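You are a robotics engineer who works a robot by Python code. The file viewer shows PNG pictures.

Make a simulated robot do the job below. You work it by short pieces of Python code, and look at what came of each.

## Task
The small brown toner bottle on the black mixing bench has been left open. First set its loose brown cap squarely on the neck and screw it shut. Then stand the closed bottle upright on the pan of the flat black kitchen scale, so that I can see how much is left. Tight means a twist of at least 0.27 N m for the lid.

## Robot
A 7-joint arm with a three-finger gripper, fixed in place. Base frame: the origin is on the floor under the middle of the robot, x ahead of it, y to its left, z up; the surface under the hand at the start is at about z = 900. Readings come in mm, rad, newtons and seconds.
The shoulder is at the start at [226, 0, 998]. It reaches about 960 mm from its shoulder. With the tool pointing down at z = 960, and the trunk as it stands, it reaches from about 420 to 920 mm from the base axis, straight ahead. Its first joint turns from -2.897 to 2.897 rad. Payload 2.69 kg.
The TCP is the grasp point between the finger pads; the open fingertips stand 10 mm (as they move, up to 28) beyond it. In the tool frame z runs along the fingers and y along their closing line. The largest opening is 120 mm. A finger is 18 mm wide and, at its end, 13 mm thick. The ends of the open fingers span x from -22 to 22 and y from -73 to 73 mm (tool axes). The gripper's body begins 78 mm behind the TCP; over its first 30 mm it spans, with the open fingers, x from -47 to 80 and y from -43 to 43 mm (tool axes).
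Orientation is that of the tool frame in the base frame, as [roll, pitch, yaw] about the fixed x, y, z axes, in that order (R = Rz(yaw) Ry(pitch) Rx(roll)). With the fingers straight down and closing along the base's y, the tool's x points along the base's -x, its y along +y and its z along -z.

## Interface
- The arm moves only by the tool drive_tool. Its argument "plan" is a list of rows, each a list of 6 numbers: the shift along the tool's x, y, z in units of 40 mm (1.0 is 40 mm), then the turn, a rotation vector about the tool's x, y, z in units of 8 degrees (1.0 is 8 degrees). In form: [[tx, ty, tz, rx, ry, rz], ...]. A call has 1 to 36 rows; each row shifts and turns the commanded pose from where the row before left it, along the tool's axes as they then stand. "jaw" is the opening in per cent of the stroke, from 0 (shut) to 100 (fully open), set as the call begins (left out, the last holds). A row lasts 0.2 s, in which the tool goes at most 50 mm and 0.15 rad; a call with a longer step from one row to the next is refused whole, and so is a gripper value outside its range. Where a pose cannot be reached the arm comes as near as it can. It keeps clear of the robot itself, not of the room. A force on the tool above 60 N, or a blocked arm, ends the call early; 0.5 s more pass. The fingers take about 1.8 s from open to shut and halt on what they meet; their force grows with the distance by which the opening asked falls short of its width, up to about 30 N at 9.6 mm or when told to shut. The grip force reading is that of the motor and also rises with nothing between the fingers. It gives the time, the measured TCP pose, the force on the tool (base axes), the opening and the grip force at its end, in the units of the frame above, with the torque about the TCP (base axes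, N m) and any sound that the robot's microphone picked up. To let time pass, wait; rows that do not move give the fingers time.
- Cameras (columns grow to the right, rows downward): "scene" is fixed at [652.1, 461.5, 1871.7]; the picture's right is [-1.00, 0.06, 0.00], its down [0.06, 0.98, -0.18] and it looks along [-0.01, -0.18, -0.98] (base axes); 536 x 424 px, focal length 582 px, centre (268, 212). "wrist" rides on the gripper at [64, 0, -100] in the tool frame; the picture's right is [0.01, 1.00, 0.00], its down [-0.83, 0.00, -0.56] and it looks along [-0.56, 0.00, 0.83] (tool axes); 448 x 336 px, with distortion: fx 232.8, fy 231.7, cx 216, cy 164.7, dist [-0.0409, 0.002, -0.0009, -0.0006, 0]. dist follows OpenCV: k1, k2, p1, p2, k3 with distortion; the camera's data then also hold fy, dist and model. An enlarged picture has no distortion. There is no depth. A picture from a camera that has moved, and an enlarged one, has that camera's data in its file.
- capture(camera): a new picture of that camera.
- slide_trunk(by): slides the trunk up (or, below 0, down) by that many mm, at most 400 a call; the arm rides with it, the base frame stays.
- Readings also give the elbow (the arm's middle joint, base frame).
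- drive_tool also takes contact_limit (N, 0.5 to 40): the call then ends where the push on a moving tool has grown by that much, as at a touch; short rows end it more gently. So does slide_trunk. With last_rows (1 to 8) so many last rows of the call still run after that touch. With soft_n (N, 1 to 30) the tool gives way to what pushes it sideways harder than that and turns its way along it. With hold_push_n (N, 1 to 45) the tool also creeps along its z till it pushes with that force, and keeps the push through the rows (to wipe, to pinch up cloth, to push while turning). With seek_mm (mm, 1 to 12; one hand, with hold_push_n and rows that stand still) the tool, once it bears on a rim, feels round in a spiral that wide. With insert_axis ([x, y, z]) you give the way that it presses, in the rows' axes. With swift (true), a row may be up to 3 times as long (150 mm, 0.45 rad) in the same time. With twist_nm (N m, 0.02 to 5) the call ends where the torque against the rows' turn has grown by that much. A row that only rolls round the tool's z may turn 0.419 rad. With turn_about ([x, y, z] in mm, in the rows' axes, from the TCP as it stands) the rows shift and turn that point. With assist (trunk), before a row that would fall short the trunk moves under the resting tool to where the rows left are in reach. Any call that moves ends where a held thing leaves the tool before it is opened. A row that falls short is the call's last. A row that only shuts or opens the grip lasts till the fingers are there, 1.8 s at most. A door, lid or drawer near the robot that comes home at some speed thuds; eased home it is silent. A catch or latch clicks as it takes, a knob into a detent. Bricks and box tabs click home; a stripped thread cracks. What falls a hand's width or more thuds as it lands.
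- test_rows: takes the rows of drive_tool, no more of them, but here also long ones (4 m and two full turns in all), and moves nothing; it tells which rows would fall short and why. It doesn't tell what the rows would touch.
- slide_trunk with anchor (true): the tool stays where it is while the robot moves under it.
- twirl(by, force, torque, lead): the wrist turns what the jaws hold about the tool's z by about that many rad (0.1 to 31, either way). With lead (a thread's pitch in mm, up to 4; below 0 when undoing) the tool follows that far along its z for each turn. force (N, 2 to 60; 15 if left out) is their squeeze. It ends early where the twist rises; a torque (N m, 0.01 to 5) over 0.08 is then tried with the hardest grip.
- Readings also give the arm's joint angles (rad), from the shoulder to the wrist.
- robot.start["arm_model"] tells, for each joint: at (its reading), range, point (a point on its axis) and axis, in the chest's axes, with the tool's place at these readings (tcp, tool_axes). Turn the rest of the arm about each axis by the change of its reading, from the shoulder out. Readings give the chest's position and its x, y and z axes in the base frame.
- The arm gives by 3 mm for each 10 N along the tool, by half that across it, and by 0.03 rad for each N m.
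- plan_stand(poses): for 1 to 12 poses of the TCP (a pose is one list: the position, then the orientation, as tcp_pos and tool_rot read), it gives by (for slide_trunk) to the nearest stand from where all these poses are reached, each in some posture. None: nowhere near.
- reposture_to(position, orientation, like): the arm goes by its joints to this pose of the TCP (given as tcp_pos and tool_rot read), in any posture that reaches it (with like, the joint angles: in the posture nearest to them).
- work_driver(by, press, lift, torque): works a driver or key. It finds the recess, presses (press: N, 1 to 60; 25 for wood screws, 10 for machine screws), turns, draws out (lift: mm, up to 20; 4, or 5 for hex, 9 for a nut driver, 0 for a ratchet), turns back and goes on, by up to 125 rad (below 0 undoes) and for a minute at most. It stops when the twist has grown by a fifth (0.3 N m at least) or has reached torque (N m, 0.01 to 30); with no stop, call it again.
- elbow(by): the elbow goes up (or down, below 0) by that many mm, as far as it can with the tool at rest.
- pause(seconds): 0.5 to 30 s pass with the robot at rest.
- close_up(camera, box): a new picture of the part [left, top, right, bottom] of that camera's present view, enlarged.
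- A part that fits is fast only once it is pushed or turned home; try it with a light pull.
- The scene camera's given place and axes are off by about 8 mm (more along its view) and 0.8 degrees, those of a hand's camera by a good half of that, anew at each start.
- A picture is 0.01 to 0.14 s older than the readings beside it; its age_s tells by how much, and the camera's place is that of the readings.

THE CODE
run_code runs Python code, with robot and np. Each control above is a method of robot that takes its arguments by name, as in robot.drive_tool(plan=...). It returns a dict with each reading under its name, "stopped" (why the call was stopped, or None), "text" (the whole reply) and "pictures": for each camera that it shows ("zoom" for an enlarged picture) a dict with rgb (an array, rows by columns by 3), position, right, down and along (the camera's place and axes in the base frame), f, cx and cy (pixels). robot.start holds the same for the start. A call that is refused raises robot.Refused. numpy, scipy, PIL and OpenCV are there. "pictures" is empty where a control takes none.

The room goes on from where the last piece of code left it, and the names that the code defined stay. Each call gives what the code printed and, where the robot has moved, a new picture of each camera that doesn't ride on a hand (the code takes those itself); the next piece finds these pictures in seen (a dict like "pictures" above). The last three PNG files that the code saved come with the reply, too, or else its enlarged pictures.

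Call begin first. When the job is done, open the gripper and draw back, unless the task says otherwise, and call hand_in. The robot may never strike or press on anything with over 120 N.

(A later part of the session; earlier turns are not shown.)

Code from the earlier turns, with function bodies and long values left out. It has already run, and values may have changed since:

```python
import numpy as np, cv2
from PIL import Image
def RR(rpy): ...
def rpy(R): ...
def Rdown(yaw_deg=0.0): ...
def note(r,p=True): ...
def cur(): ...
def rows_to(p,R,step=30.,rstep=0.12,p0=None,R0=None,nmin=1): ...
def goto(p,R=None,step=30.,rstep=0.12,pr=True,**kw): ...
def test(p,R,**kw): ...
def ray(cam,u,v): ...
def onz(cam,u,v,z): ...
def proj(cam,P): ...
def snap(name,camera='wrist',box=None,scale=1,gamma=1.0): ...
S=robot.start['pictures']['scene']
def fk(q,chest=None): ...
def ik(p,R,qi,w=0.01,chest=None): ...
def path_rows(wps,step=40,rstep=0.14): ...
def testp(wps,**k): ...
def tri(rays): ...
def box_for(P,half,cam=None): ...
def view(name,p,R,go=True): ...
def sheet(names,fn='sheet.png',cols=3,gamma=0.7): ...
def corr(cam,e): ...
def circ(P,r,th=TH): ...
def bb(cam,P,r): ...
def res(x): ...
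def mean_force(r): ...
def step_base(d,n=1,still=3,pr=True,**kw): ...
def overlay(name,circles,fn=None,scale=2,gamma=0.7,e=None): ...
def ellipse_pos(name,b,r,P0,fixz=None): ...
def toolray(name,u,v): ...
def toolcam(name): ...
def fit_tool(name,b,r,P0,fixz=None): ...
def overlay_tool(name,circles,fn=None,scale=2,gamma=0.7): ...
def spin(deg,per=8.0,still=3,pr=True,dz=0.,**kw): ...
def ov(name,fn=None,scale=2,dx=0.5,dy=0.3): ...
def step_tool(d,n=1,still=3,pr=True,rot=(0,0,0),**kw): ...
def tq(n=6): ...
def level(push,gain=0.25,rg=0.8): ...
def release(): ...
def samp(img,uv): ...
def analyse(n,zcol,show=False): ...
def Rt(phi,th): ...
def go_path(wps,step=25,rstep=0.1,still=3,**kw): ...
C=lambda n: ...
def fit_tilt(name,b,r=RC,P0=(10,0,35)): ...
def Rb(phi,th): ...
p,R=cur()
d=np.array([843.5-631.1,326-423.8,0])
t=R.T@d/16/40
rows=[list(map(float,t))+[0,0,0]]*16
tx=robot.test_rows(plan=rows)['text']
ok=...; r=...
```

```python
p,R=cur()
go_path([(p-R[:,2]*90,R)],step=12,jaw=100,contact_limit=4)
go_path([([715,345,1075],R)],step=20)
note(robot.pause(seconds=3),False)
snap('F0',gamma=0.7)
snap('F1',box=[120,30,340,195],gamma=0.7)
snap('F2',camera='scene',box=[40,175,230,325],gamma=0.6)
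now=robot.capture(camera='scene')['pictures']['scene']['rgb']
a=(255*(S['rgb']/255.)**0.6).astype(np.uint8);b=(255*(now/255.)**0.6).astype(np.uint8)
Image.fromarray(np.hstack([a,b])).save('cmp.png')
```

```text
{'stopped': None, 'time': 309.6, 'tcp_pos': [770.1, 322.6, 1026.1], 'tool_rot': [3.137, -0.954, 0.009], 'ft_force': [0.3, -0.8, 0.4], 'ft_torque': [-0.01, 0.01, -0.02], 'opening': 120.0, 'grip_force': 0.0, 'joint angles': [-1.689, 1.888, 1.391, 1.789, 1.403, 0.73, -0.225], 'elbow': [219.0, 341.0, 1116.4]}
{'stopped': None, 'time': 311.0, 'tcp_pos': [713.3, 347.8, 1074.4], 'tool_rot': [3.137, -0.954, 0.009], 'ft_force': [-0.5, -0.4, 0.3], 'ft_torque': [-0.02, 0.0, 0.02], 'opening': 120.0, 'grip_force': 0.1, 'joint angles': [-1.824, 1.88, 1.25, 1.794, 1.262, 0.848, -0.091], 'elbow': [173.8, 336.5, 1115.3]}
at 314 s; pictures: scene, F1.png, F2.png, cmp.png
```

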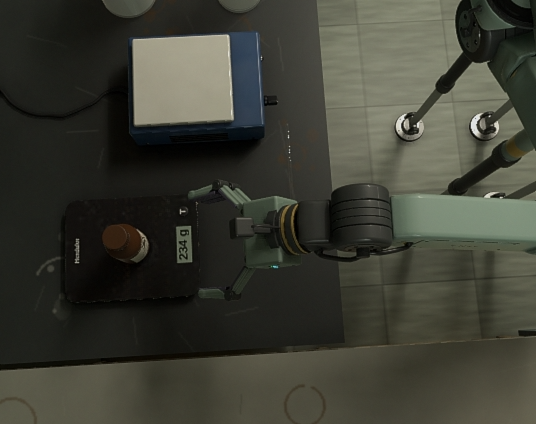

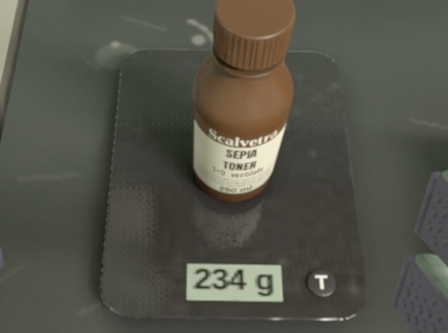

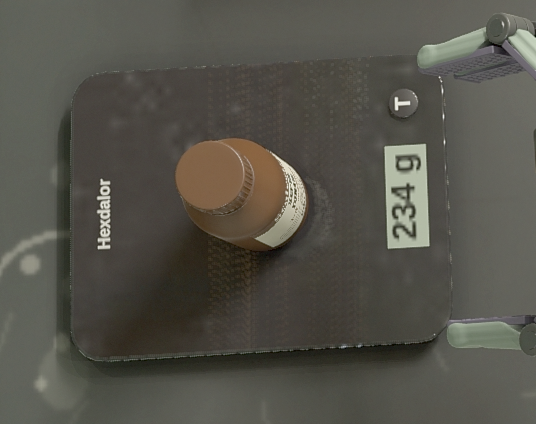

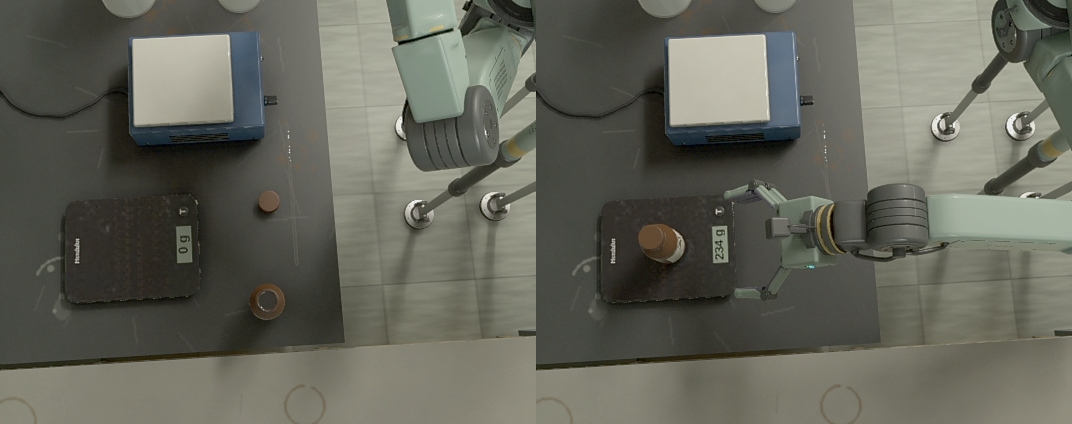

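```python
go_path([([680,430,1100],cur()[1])],step=20)
note(robot.pause(seconds=2),False)
snap('G',camera='scene',box=[40,100,350,345],gamma=0.6);
```

```text
{'stopped': None, 'time': 315.7, 'tcp_pos': [680.9, 428.8, 1100.7], 'tool_rot': [3.137, -0.954, 0.009], 'ft_force': [-0.9, -0.9, -0.2], 'ft_torque': [0.01, 0.03, 0.0], 'opening': 120.0, 'grip_force': 0.0, 'joint angles': [-1.836, 1.815, 1.182, 1.576, 1.152, 1.004, 0.173], 'elbow': [167.1, 343.0, 1095.3]}
at 318 s; pictures: scene, G.png
```

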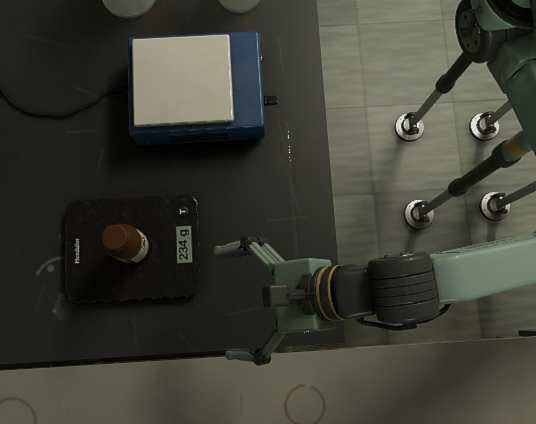

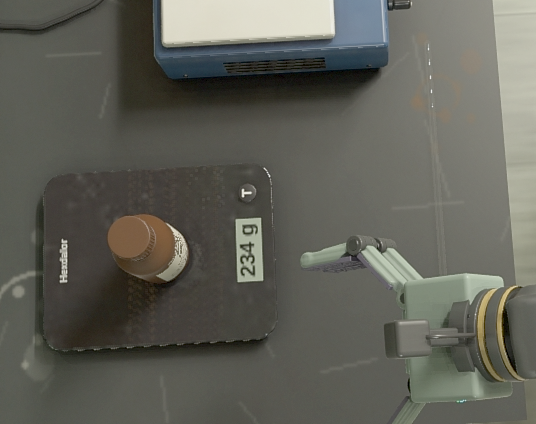

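Request:
hand_in()

```text
Handed in.
```

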